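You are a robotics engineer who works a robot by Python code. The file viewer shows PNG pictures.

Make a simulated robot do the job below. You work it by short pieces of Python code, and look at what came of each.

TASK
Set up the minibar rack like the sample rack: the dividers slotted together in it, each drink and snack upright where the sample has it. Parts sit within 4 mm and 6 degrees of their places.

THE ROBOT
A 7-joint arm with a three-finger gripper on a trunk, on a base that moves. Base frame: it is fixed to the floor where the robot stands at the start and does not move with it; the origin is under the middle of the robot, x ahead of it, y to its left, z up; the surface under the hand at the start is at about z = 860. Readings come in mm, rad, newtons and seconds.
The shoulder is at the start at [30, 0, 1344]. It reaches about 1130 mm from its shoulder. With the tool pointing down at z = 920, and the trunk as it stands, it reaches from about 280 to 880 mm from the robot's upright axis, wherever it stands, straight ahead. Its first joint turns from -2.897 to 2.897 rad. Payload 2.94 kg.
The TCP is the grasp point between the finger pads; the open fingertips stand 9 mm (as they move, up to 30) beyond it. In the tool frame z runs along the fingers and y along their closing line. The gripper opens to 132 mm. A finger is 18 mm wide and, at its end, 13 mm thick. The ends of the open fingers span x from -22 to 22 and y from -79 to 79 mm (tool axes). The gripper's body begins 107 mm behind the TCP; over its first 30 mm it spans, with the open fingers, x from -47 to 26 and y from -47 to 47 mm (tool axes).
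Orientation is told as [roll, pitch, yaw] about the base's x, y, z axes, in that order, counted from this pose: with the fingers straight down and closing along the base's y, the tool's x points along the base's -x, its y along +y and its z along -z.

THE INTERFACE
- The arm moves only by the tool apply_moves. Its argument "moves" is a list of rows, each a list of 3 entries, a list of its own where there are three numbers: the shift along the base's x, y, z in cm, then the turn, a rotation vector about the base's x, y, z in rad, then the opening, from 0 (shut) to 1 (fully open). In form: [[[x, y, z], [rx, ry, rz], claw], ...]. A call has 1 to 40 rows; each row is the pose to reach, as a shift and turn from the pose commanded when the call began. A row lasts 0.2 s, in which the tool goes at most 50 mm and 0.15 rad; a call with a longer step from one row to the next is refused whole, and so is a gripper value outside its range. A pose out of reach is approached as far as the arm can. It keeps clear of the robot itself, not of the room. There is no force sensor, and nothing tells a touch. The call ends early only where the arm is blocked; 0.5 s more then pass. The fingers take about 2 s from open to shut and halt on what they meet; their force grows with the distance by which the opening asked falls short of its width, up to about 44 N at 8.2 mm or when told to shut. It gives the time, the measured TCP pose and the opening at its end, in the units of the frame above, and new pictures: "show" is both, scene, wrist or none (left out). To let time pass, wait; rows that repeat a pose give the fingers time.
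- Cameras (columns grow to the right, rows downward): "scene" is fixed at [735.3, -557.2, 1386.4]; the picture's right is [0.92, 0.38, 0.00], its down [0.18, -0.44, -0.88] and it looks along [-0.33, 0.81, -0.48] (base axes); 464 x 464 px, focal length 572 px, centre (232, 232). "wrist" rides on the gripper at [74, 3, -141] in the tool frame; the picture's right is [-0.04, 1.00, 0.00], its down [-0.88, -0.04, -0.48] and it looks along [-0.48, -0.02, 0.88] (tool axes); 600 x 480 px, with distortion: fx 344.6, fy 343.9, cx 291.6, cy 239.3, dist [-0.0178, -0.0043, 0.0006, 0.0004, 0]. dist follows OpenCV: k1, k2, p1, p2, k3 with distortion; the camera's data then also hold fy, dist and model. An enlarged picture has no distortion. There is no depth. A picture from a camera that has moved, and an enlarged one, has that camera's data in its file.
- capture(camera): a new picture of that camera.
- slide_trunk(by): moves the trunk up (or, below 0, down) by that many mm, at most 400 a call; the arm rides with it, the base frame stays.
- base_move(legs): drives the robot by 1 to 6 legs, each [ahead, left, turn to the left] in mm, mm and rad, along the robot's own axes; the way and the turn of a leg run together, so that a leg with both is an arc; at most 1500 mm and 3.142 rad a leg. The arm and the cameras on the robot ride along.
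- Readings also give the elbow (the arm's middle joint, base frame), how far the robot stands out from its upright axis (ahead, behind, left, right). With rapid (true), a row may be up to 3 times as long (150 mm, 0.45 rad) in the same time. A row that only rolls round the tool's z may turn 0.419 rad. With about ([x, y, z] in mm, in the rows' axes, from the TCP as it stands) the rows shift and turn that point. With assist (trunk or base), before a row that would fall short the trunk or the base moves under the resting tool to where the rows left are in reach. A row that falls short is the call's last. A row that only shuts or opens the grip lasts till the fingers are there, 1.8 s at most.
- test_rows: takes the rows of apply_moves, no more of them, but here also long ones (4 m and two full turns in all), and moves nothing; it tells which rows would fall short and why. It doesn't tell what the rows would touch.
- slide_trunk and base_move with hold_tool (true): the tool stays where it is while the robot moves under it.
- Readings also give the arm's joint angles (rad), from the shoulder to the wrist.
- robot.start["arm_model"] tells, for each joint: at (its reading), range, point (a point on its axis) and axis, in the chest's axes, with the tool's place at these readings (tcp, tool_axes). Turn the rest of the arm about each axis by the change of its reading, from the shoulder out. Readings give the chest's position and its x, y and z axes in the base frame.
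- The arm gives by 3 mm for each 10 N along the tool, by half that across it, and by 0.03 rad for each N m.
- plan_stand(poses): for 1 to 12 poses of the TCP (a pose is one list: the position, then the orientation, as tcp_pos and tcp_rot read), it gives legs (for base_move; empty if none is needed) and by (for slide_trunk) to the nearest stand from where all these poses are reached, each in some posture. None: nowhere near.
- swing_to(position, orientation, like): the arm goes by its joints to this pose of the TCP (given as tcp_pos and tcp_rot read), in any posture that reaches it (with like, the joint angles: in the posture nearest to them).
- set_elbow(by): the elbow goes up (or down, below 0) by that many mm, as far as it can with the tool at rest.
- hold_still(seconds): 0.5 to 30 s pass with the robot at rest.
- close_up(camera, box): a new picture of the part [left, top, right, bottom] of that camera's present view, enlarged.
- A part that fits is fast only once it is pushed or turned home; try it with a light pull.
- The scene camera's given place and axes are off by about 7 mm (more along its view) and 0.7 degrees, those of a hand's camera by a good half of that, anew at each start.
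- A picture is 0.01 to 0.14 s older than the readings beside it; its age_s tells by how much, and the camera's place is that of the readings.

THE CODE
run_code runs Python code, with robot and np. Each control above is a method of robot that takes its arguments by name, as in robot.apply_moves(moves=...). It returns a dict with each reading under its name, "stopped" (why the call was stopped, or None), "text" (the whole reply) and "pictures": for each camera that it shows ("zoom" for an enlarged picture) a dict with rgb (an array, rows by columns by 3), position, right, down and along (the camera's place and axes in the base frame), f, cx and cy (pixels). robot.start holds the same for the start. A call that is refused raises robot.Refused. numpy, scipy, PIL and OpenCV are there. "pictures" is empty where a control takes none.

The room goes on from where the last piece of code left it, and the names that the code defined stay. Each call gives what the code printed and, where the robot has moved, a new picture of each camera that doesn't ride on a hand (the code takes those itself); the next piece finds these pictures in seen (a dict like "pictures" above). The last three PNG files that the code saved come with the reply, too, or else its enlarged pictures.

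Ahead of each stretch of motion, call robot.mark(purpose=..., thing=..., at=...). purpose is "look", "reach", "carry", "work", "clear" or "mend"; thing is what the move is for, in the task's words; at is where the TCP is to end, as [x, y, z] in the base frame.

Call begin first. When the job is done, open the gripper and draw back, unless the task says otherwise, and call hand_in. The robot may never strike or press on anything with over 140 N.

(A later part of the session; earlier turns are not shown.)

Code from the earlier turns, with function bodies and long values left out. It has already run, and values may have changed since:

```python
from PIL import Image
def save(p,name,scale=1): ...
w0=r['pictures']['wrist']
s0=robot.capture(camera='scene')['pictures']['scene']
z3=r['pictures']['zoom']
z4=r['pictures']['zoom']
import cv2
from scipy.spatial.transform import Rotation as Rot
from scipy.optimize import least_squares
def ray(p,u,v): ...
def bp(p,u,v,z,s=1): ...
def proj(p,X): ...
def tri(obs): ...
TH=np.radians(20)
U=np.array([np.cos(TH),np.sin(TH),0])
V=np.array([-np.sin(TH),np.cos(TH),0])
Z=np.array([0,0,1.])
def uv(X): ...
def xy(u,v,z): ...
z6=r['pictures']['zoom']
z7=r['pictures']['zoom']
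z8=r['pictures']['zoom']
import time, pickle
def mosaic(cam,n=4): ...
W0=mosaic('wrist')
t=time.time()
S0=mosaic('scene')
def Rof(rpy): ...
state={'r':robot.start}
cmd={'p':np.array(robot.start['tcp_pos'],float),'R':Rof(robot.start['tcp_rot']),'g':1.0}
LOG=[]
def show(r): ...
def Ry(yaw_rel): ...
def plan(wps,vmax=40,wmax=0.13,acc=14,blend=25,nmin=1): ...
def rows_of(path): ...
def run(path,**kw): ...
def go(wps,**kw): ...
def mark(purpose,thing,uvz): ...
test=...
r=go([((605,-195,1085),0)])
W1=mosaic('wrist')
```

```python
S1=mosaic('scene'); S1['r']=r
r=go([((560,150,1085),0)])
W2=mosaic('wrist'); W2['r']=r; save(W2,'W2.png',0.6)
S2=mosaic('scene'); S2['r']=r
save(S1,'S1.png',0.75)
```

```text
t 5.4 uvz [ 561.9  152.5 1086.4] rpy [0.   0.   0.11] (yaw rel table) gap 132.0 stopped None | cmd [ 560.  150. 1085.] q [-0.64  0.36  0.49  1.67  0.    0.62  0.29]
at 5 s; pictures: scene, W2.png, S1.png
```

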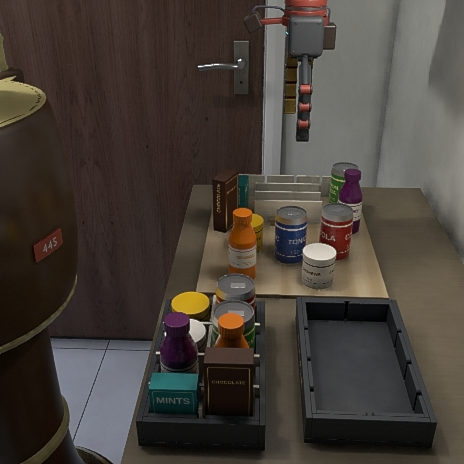

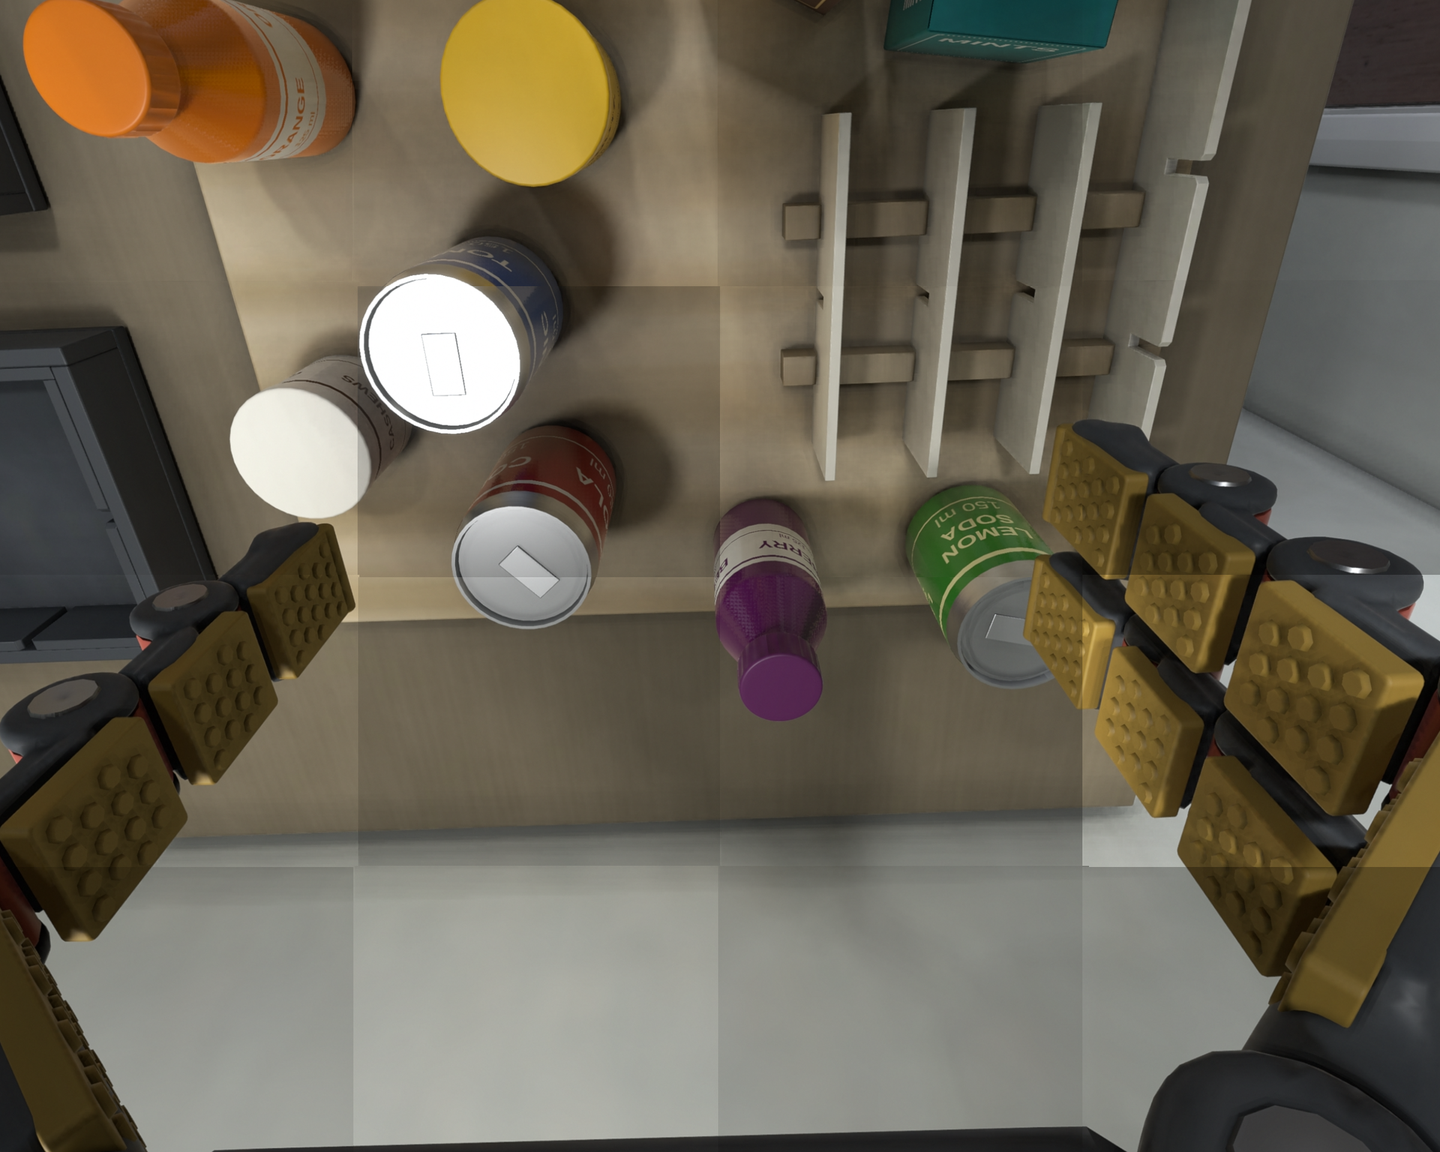

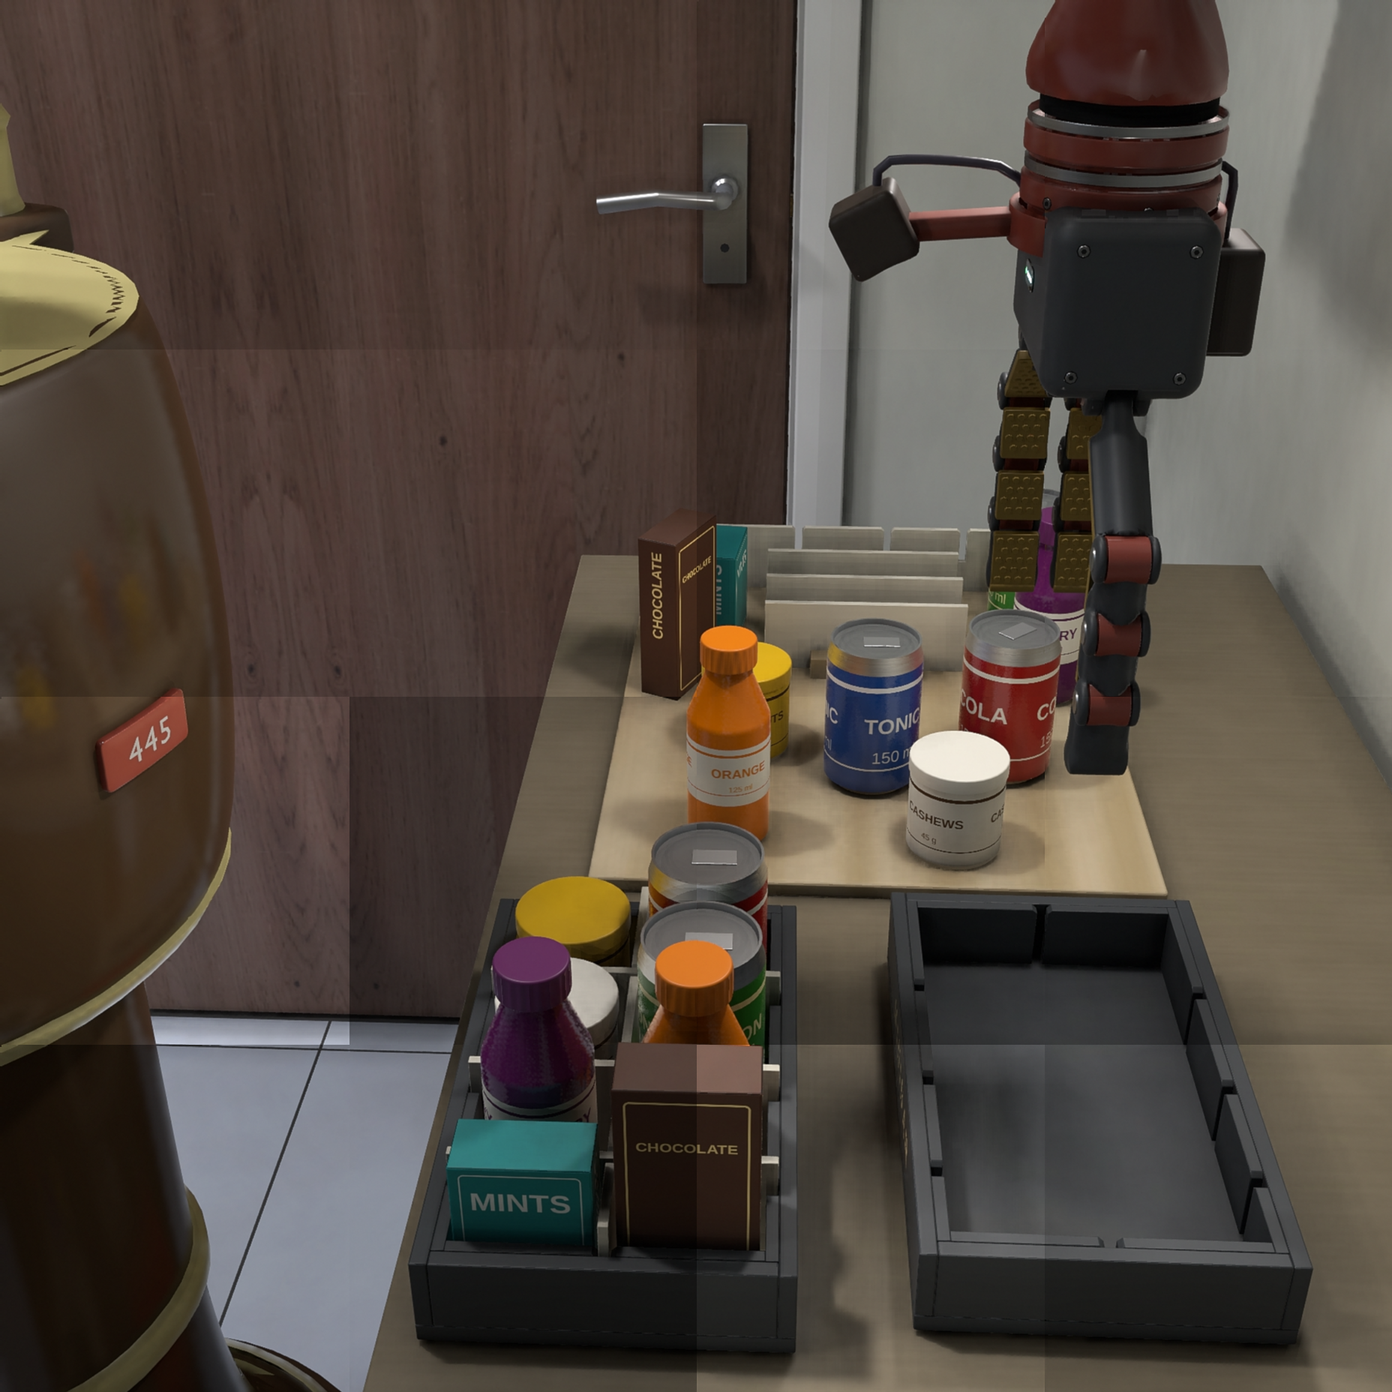

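```python
from PIL import ImageDraw
def crop(p,box,scale,name,gamma=1.0,grid=50,segs=None,pts=None):
    x0,y0,x1,y1=[int(v) for v in box]
    a=p['rgb'].astype(np.float32)/255
    a=(a**gamma*255).astype(np.uint8)
    im=Image.fromarray(a).crop((x0,y0,x1,y1)).resize((int((x1-x0)*scale),int((y1-y0)*scale)),Image.BICUBIC)
    d=ImageDraw.Draw(im)
    T=lambda q:((q[0]+0.5-x0)*scale-0.5,(q[1]+0.5-y0)*scale-0.5)
    if grid:
        for x in range((x0//grid+1)*grid,x1,grid):
            X=T((x,0))[0]; d.line([(X,0),(X,8)],fill=(255,255,0)); d.text((X+2,8),str(x),fill=(255,255,0))
        for y in range((y0//grid+1)*grid,y1,grid):
            Y=T((0,y))[1]; d.line([(0,Y),(8,Y)],fill=(255,255,0)); d.text((10,Y-5),str(y),fill=(255,255,0))
    if segs is not None:
        for s in segs: d.line([T(q) for q in s],fill=(0,255,0),width=1)
    if pts is not None:
        for q in pts:
            X,Y=T(q); d.line([(X-4,Y),(X+4,Y)],fill=(255,0,0)); d.line([(X,Y-4),(X,Y+4)],fill=(255,0,0))
    if name: im.save(name)
    return im
crop(W1,(540,260,1120,960),2,'a.png',0.6)
crop(W1,(1100,260,1680,960),2,'b.png',0.6)
crop(W2,(1280,0,2100,850),1.6,'c.png',0.8)
```

```text
at 5 s; pictures: a.png, b.png, c.png
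```

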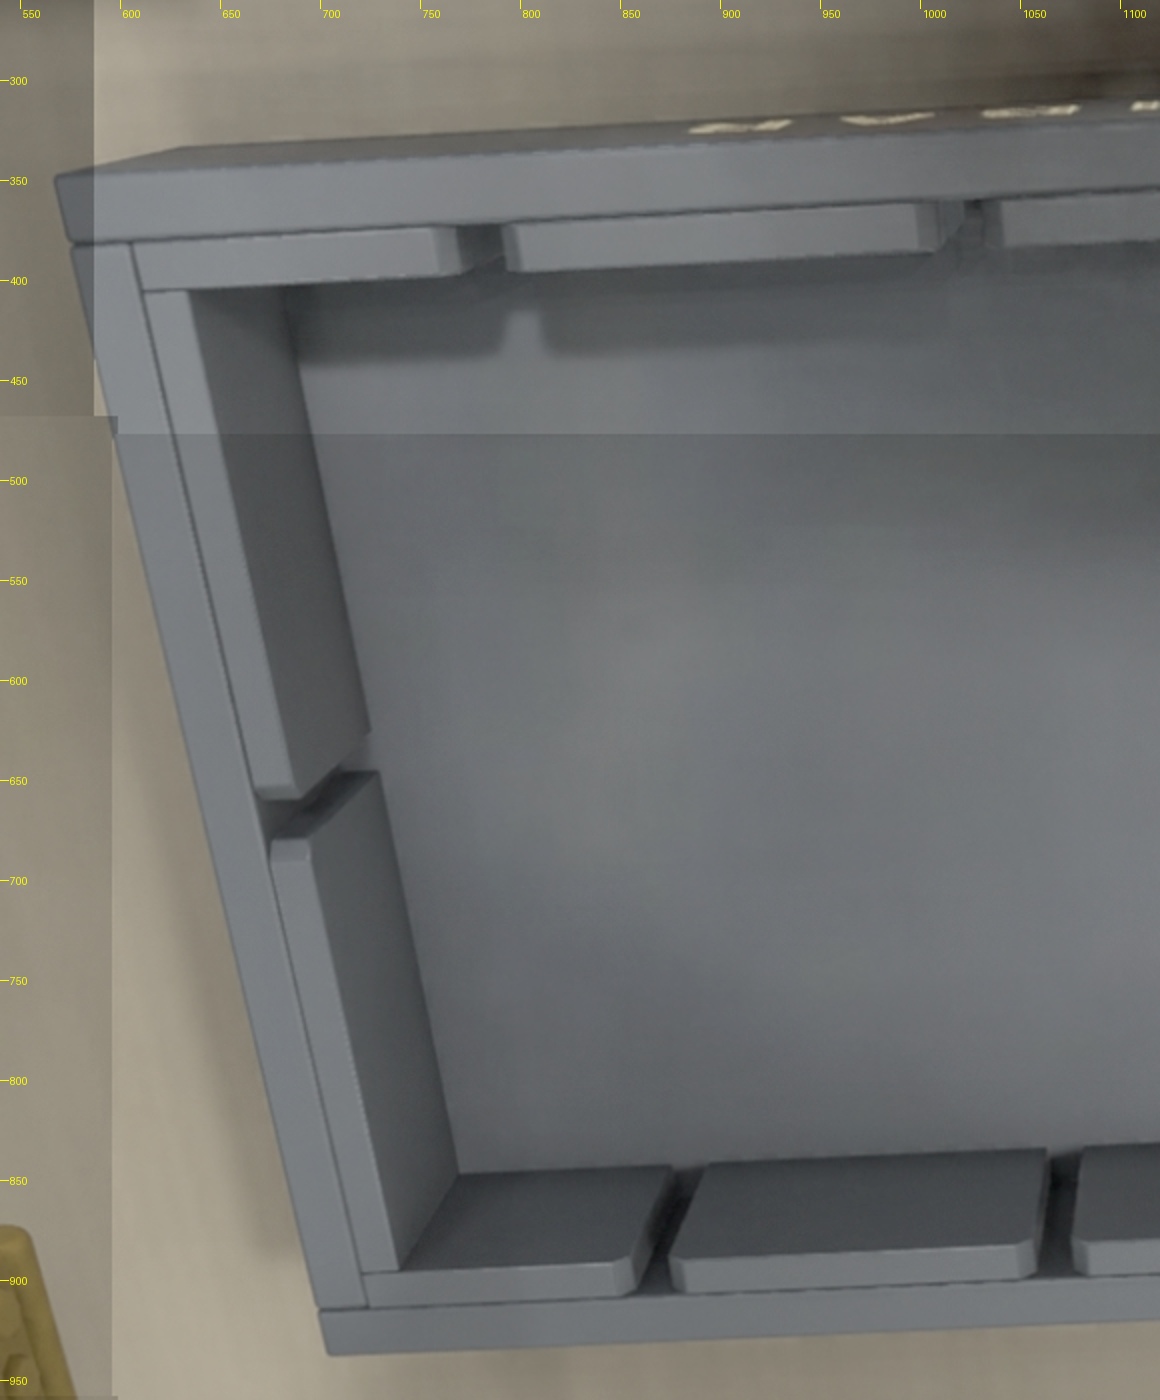

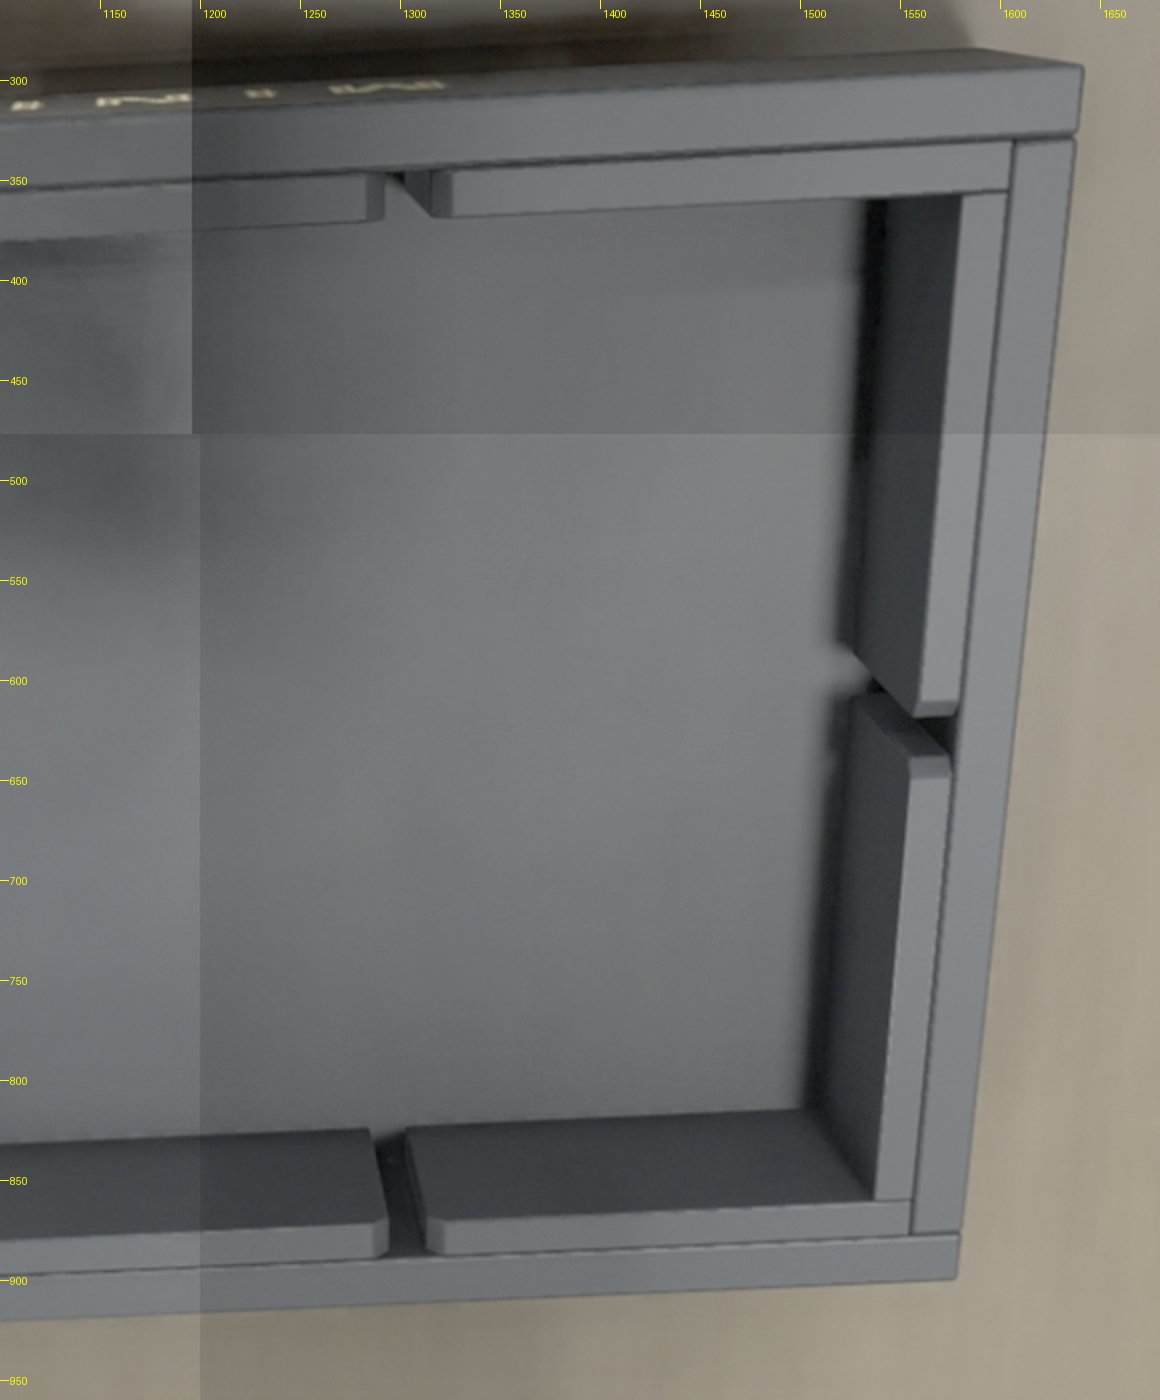

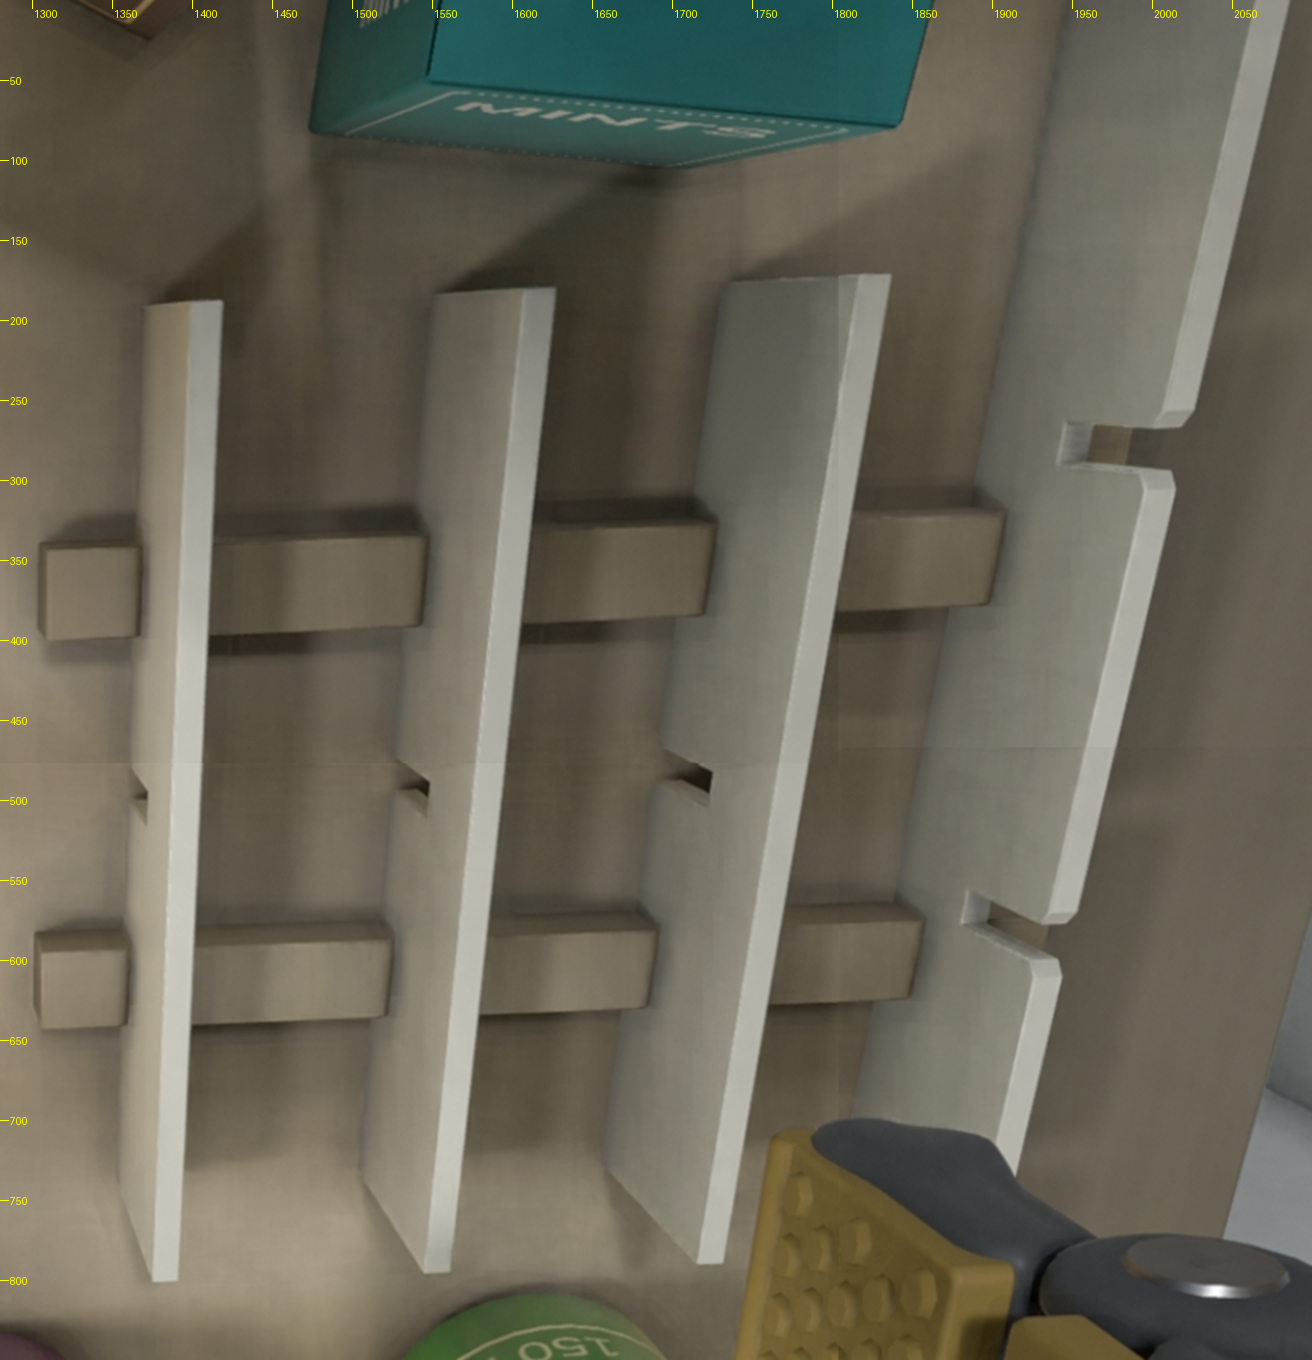

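```python
crop(S2,(1170,1170,1770,1800),2,'a.png',0.6)
crop(S2,(840,660,1460,960),2.2,'b.png',0.8)
crop(W0,(1300,560,2200,1280),1.5,'c.png',0.6)
```

```text
at 5 s; pictures: a.png, b.png, c.png
```

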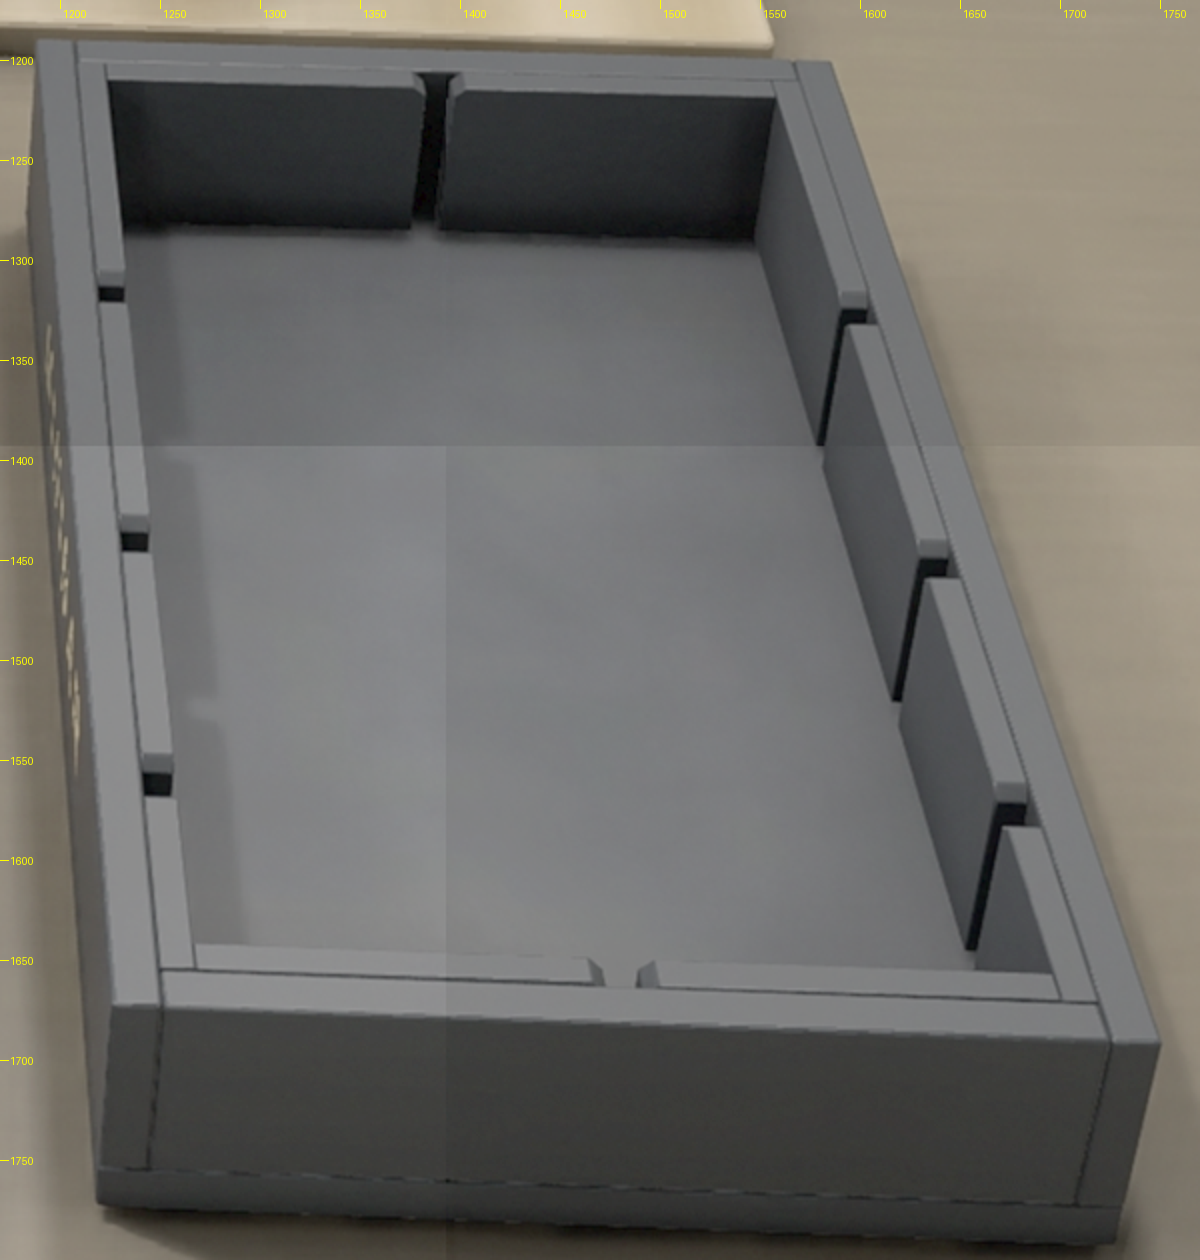

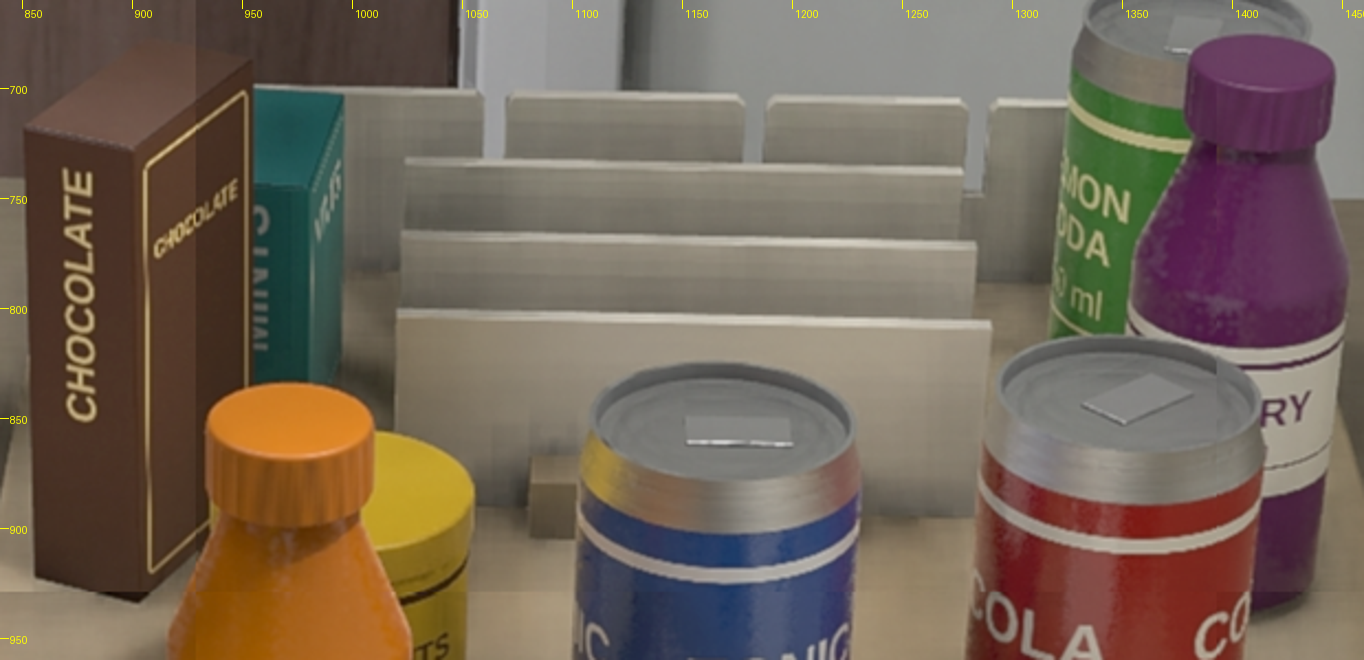

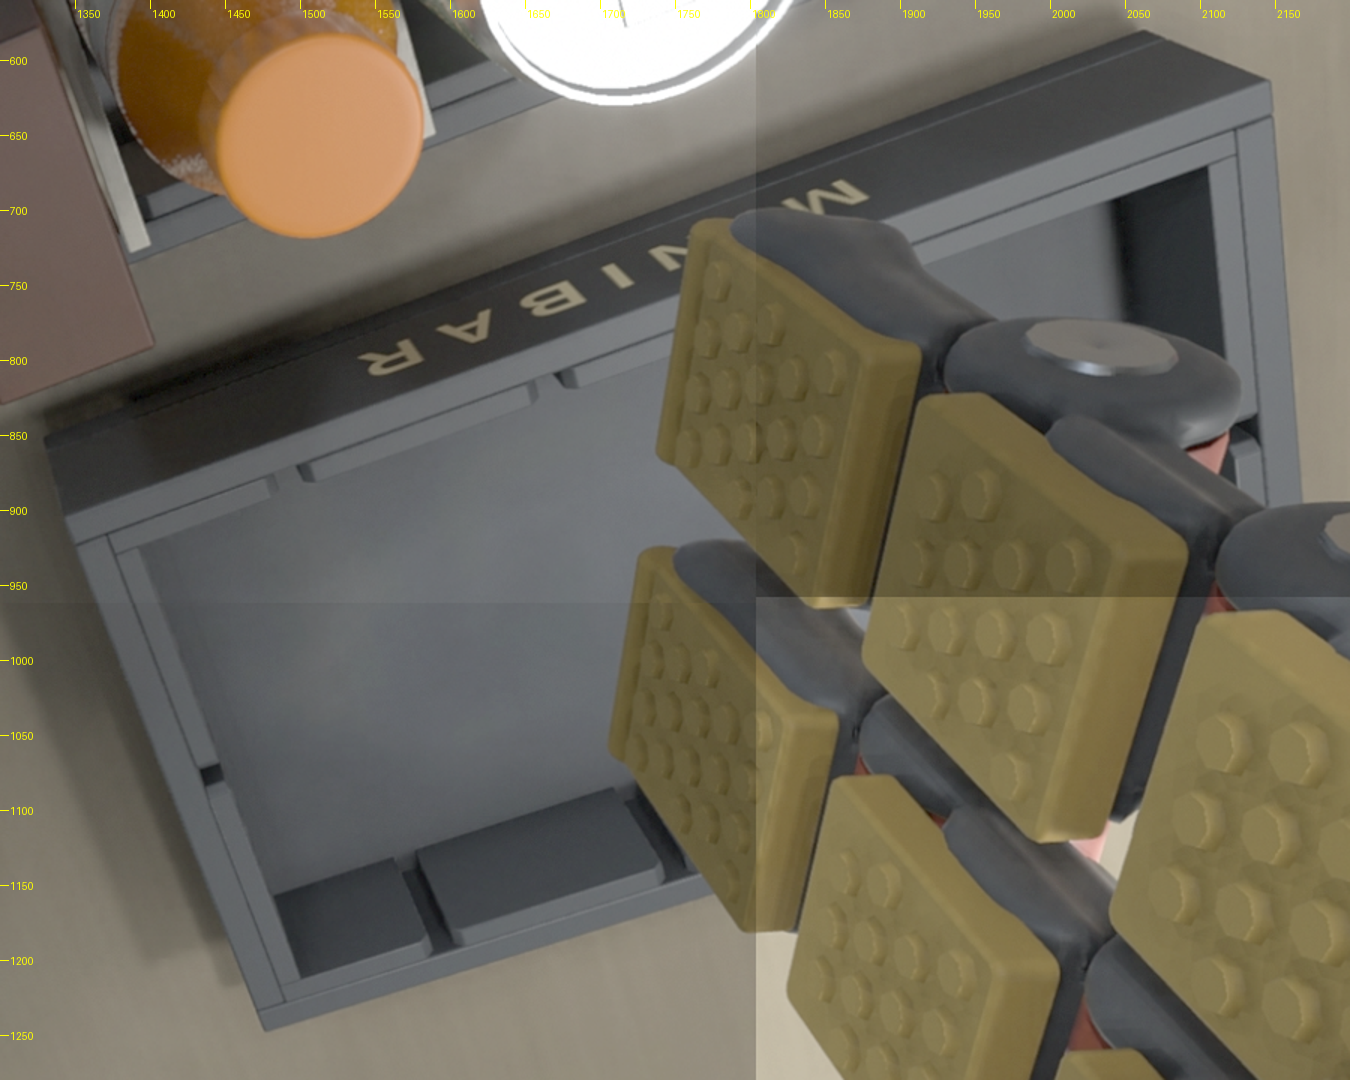

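```python
crop(W2,(0,500,1000,1150),1.4,'a.png',0.6)
crop(S2,(760,780,1580,1260),1.7,'b.png',0.8)
crop(W1,(380,0,1900,200),0.95,'c.png',0.6)
```

```text
at 5 s; pictures: a.png, b.png, c.png
```

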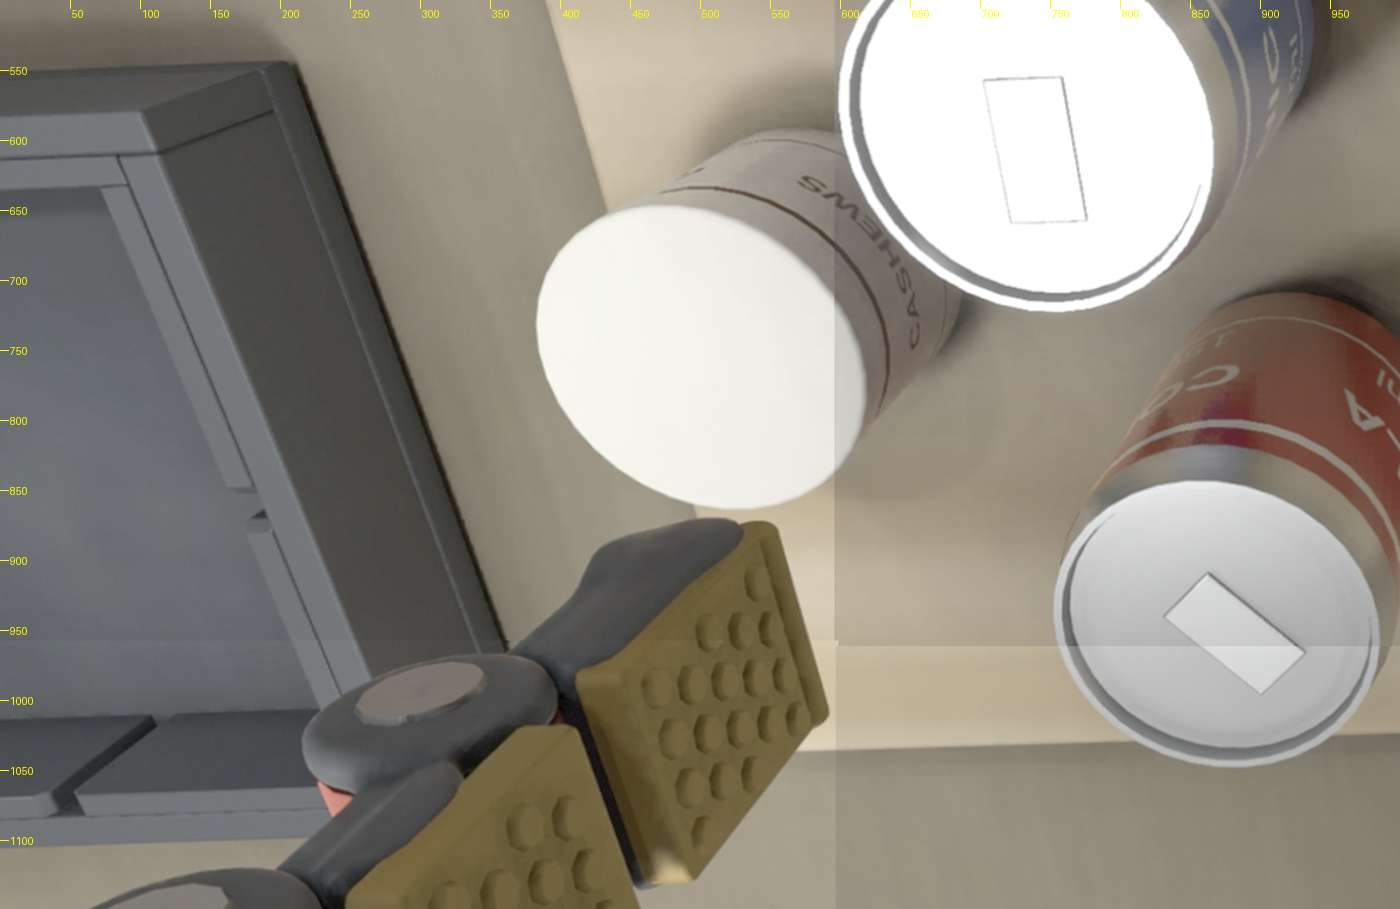

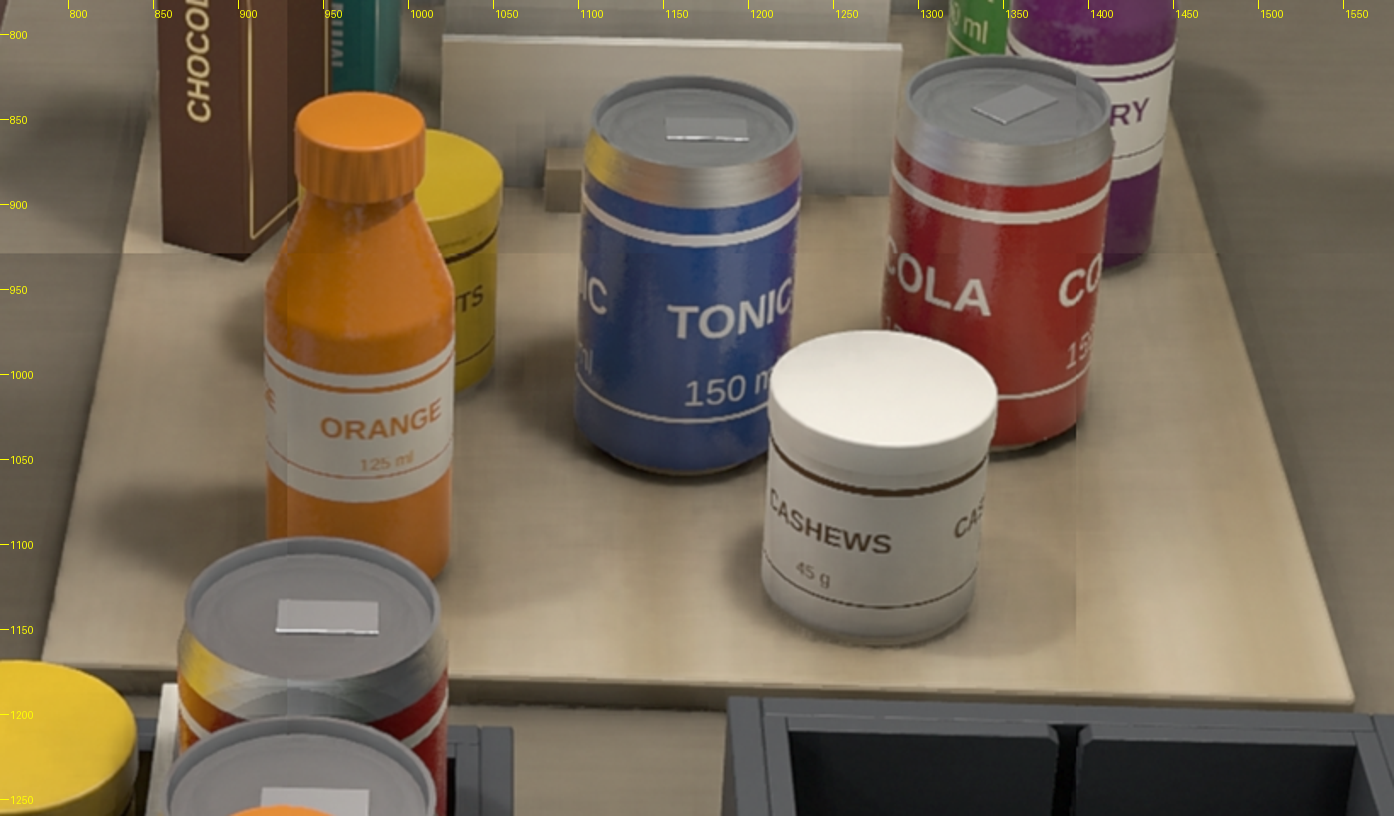

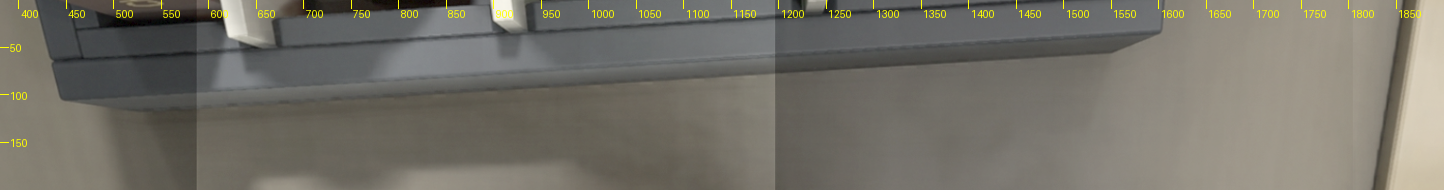

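```python
VIEWS={'W0':W0,'W1':W1,'W2':W2,'S':S2}
OBS=[]
def add(view,x0,y0,s,d,sig=1.0):
    for k,(X,Y) in d.items(): OBS.append((view,k,x0+(X+0.5)/s-0.5,y0+(Y+0.5)/s-0.5,sig))
add('W1',540,260,2,dict(O_an=(54,175),M_an=(131,242),I_an=(187,290),O_bn=(328,1356),M_bn=(368,1308),I_bn=(400,1271),F_bn=(459,1174)))
add('W1',1100,260,2,dict(O_af=(1085,65),M_af=(1014,140),I_af=(962,194),O_bf=(957,1279),M_bf=(912,1235),I_bf=(874,1199)))
add('S',1170,1170,2,dict(O_af=(37,40),O_bf=(831,62),O_an=(112,1005),O_bn=(1160,1043),M_an=(160,968),M_bn=(1098,1002),M_af=(78,63),M_bf=(799,80),I_af=(108,80),I_bf=(776,97),I_an=(194,943),I_bn=(1051,974),B_an=(96,1204),B_bn=(1116,1244),F_bf=(754,241)))
add('W0',1300,560,1.5,dict(O_an=(65,519),O_bn=(265,1031),O_af=(1270,80),M_an=(106,534),M_bn=(287,1002),M_af=(1236,129),I_an=(138,547),I_bn=(300,979),I_af=(1208,166),B_an=(44,438),B_af=(1144,30),F_bn=(272,896)))
add('W2',0,500,1.4,dict(O_af=(143,111),M_af=(116,155),I_af=(100,188),B_af=(289,62),t1=(983,79),t2=(1062,76),t3=(1087,220),t4=(1011,223),k1=(1208,573),k2=(1164,616),k3=(1261,694),k4=(1305,652)))
add('S',840,660,2.2,dict(t1=(686,441),t4=(793,444),t2=(686,416),t3=(789,418),k1=(1083,404),k2=(1125,421),k3=(1192,394),k4=(1152,374),
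  c1an=(397,317),c1bn=(992,329),c1af=(397,309),c1bf=(991,321),c2an=(401,238),c2bn=(977,249),c2af=(402,230),c2bf=(976,241),c3an=(405,164),c3bn=(963,175),c3af=(405,157),c3bf=(962,168),m1=(305,185),m2=(344,95)))
add('W2',1280,0,1.6,dict(c1an=(191,302),c1af=(223,300),c1bn=(153,1281),c1bf=(177,1280),c2an=(525,289),c2af=(556,287),c2bn=(425,1273),c2bf=(449,1272),c3an=(857,275),c3af=(891,273),c3bn=(697,1264),c3bf=(723,1263),m1=(428,80),m2=(900,125)))
add('W1',380,0,0.95,dict(SO_bn=(61,100),SO_bf=(1162,32)),1.5)
add('S',760,780,1.7,dict(SO_bf=(513,728)))
add('S',0,0,0.75,dict(SO_an=(409,1266),SO_bn=(798,1276),T_bf=(1259,566)),2)
add('W0',0,0,0.6,dict(SO_an=(622,167),SO_bn=(748,474),T_bn=(741,924)),2)
add('W1',0,0,0.6,dict(T_bn=(244,780)),2)
def camR(p):
    M=np.stack([p['right'],p['down'],p['along']],1); u_,_,vt=np.linalg.svd(M); return u_@vt
def adj(p,t,w,tw=None,ww=None):
    R=camR(p); pos=np.array(p['position'],float)+R@t; R=R@Rot.from_rotvec(w).as_matrix()
    if tw is not None:
        piv=np.array(p['r']['tcp_pos']); Q=Rot.from_rotvec(ww).as_matrix(); pos=piv+Q@(pos-piv)+tw; R=Q@R
    q=dict(p); q.update(position=pos,right=R[:,0],down=R[:,1],along=R[:,2]); return q
W0['r']=robot.start
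def rackpt(k,rp):
    cu,cv,yaw,zt,A,B,t1,t2,dF,dB=rp
    su=-1 if k[2]=='a' else 1; sv=-1 if k[3]=='n' else 1
    off={'O':0,'M':t1,'I':t1+t2,'F':t1+t2,'B':0}[k[0]]; z=zt-{'F':dF,'B':dB}.get(k[0],0)
    return rk(rp,su*(A-off),sv*(B-off),z)
def rk(rp,a,b,z):
    c,s=np.cos(rp[2]),np.sin(rp[2]); return xy(rp[0]+c*a-s*b,rp[1]+s*a+c*b,z)
israck=lambda k: len(k)==4 and k[0] in 'OMIFB' and k[1]=='_'
def solve(sp=1.2,sr=0.003,verbose=True):
    names=sorted({o[1] for o in OBS if not israck(o[1])})
    wv=[k for k in VIEWS if k!='S']
    X0=[]
    for n in names:
        X0.append(tri([(VIEWS[o[0]],o[2],o[3],1) for o in OBS if o[1]==n])[0])
    x0=np.concatenate([np.zeros(12+6*len(wv)),[636,-195,0,898,72,116,7,5,32,38],np.ravel(X0)])
    def unpack(x):
        C={'S':adj(VIEWS['S'],x[6:9],x[9:12]/1000)}
        for i,k in enumerate(wv): C[k]=adj(VIEWS[k],x[0:3],x[3:6]/1000,x[12+6*i:15+6*i],x[15+6*i:18+6*i]/1000)
        j=12+6*len(wv); rp=x[j:j+10]; P=dict(zip(names,x[j+10:].reshape(-1,3)))
        return C,rp,P
    def res(x):
        C,rp,P=unpack(x); out=[]
        for v,k,a,b,sg in OBS:
            X=rackpt(k,rp) if israck(k) else P[k]
            out+=list((proj(C[v],X)[0]-[a,b])/sg)
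        out+=list(x[0:3]/2.5)+list(x[3:6]/5)+list(x[6:9]/5)+list(x[9:12]/8)
        for i in range(len(wv)): out+=list(x[12+6*i:15+6*i]/sp)+list(x[15+6*i:18+6*i]/1000/sr)
        return np.array(out)
    s=least_squares(res,x0,loss='soft_l1',f_scale=2,x_scale='jac')
    C,rp,P=unpack(s.x); rr=res(s.x)[:2*len(OBS)].reshape(-1,2)
    cov=np.linalg.pinv(s.jac.T@s.jac); sd=np.sqrt(np.diag(cov))
    if verbose:
        print('rms',np.sqrt((rr**2).mean()))
        for o,e in zip(OBS,rr):
            if np.abs(e).max()>1.8: print(' big',o[:2],e)
        print('mount',s.x[:6],sd[:6]);print('scene',s.x[6:12],sd[6:12])
        for i,k in enumerate(wv): print(k,s.x[12+6*i:18+6*i])
        print('rack',np.round(rp,2).tolist(),'yaw deg',np.degrees(rp[2]),sd[12+6*len(wv):22+6*len(wv)])
    return s.x,C,rp,P
xs,C,rp,P=solve()
for k in P: print(k,uv(P[k]))
```

```text
rms 0.3832946840161111
mount [ 0.8  1.7  1.7  2.7 -0.1  4. ] [2.1 2.3 2.4 2.4 2.7 2.9]
scene [-7.4 -3.1  0.2 -3.8 -8.9  1.7] [3.2 2.7 3.2 1.4 2.7 2. ]
W0 [ 0.8 -0.4 -0.2 -0.9 -2.3 -1.4]
W1 [-0.1  0.4 -0.5  0.9  2.6 -1.3]
W2 [-0.3 -0.   0.6 -0.7  1.3  1.4]
rack [620.9, -203.97, -0.01, 907.0, 70.79, 114.01, 6.74, 5.06, 31.33, 39.33] yaw deg -0.2954718385780159 [2.7 2.4 0.  2.9 0.3 0.4 0.1 0.1 0.4 0.3]
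SO_an [ 362.9 -330.1  905.4]
SO_bf [ 504.6 -102.2  906.6]
SO_bn [ 504.8 -330.3  907. ]
T_bf [ 483.4 -805.3 1403.2]
T_bn [ 844.1 -465.1  866.3]
c1af [485.4 206.1 920.5]
c1an [485.5 202.3 920.4]
c1bf [612.2 204.7 920.5]
c1bn [612.3 201.2 920.4]
c2af [485.8 246.1 920.8]
c2an [485.9 242.4 920.5]
c2bf [612.6 244.8 920.9]
c2bn [612.7 241.3 920.6]
c3af [486.1 286.2 920.8]
c3an [486.2 282.1 920.8]
c3bf [613.  285.1 920.6]
c3bn [613.  281.3 920.5]
k1 [616.2  86.1 960.2]
k2 [623.1  78.3 960.6]
k3 [637.7  91.3 960.3]
k4 [630.7  99.2 960.2]
m1 [465.7 224.  941.2]
m2 [472.1 276.3 940.1]
t1 [540.8  67.  960.7]
t2 [540.9  77.6 960.5]
t3 [560.6  77.5 960.6]
t4 [560.6  66.8 960.6]
at 5 s; pictures: none, as the robot has not moved
```

```python
OBS[:]=[o for o in OBS if o[1]!='T_bf']
r=go([((549,322,995),-0.4,26)],vmax=24,acc=10)
W3=mosaic('wrist'); W3['r']=r; save(W3,'W3.png',0.6)
S3=mosaic('scene'); S3['r']=r
crop(S3,(900,200,1460,860),2,'a.png',0.8)
```

```text
t 7.9 uvz [549.4 321.9 998.7] rpy [-0.17  0.   -0.23] (yaw rel table) gap 26.0 stopped None | cmd [549. 322. 995.] q [-0.92  0.61  0.49  1.45 -0.    0.58  0.58]
at 8 s; pictures: scene, W3.png, a.png
```

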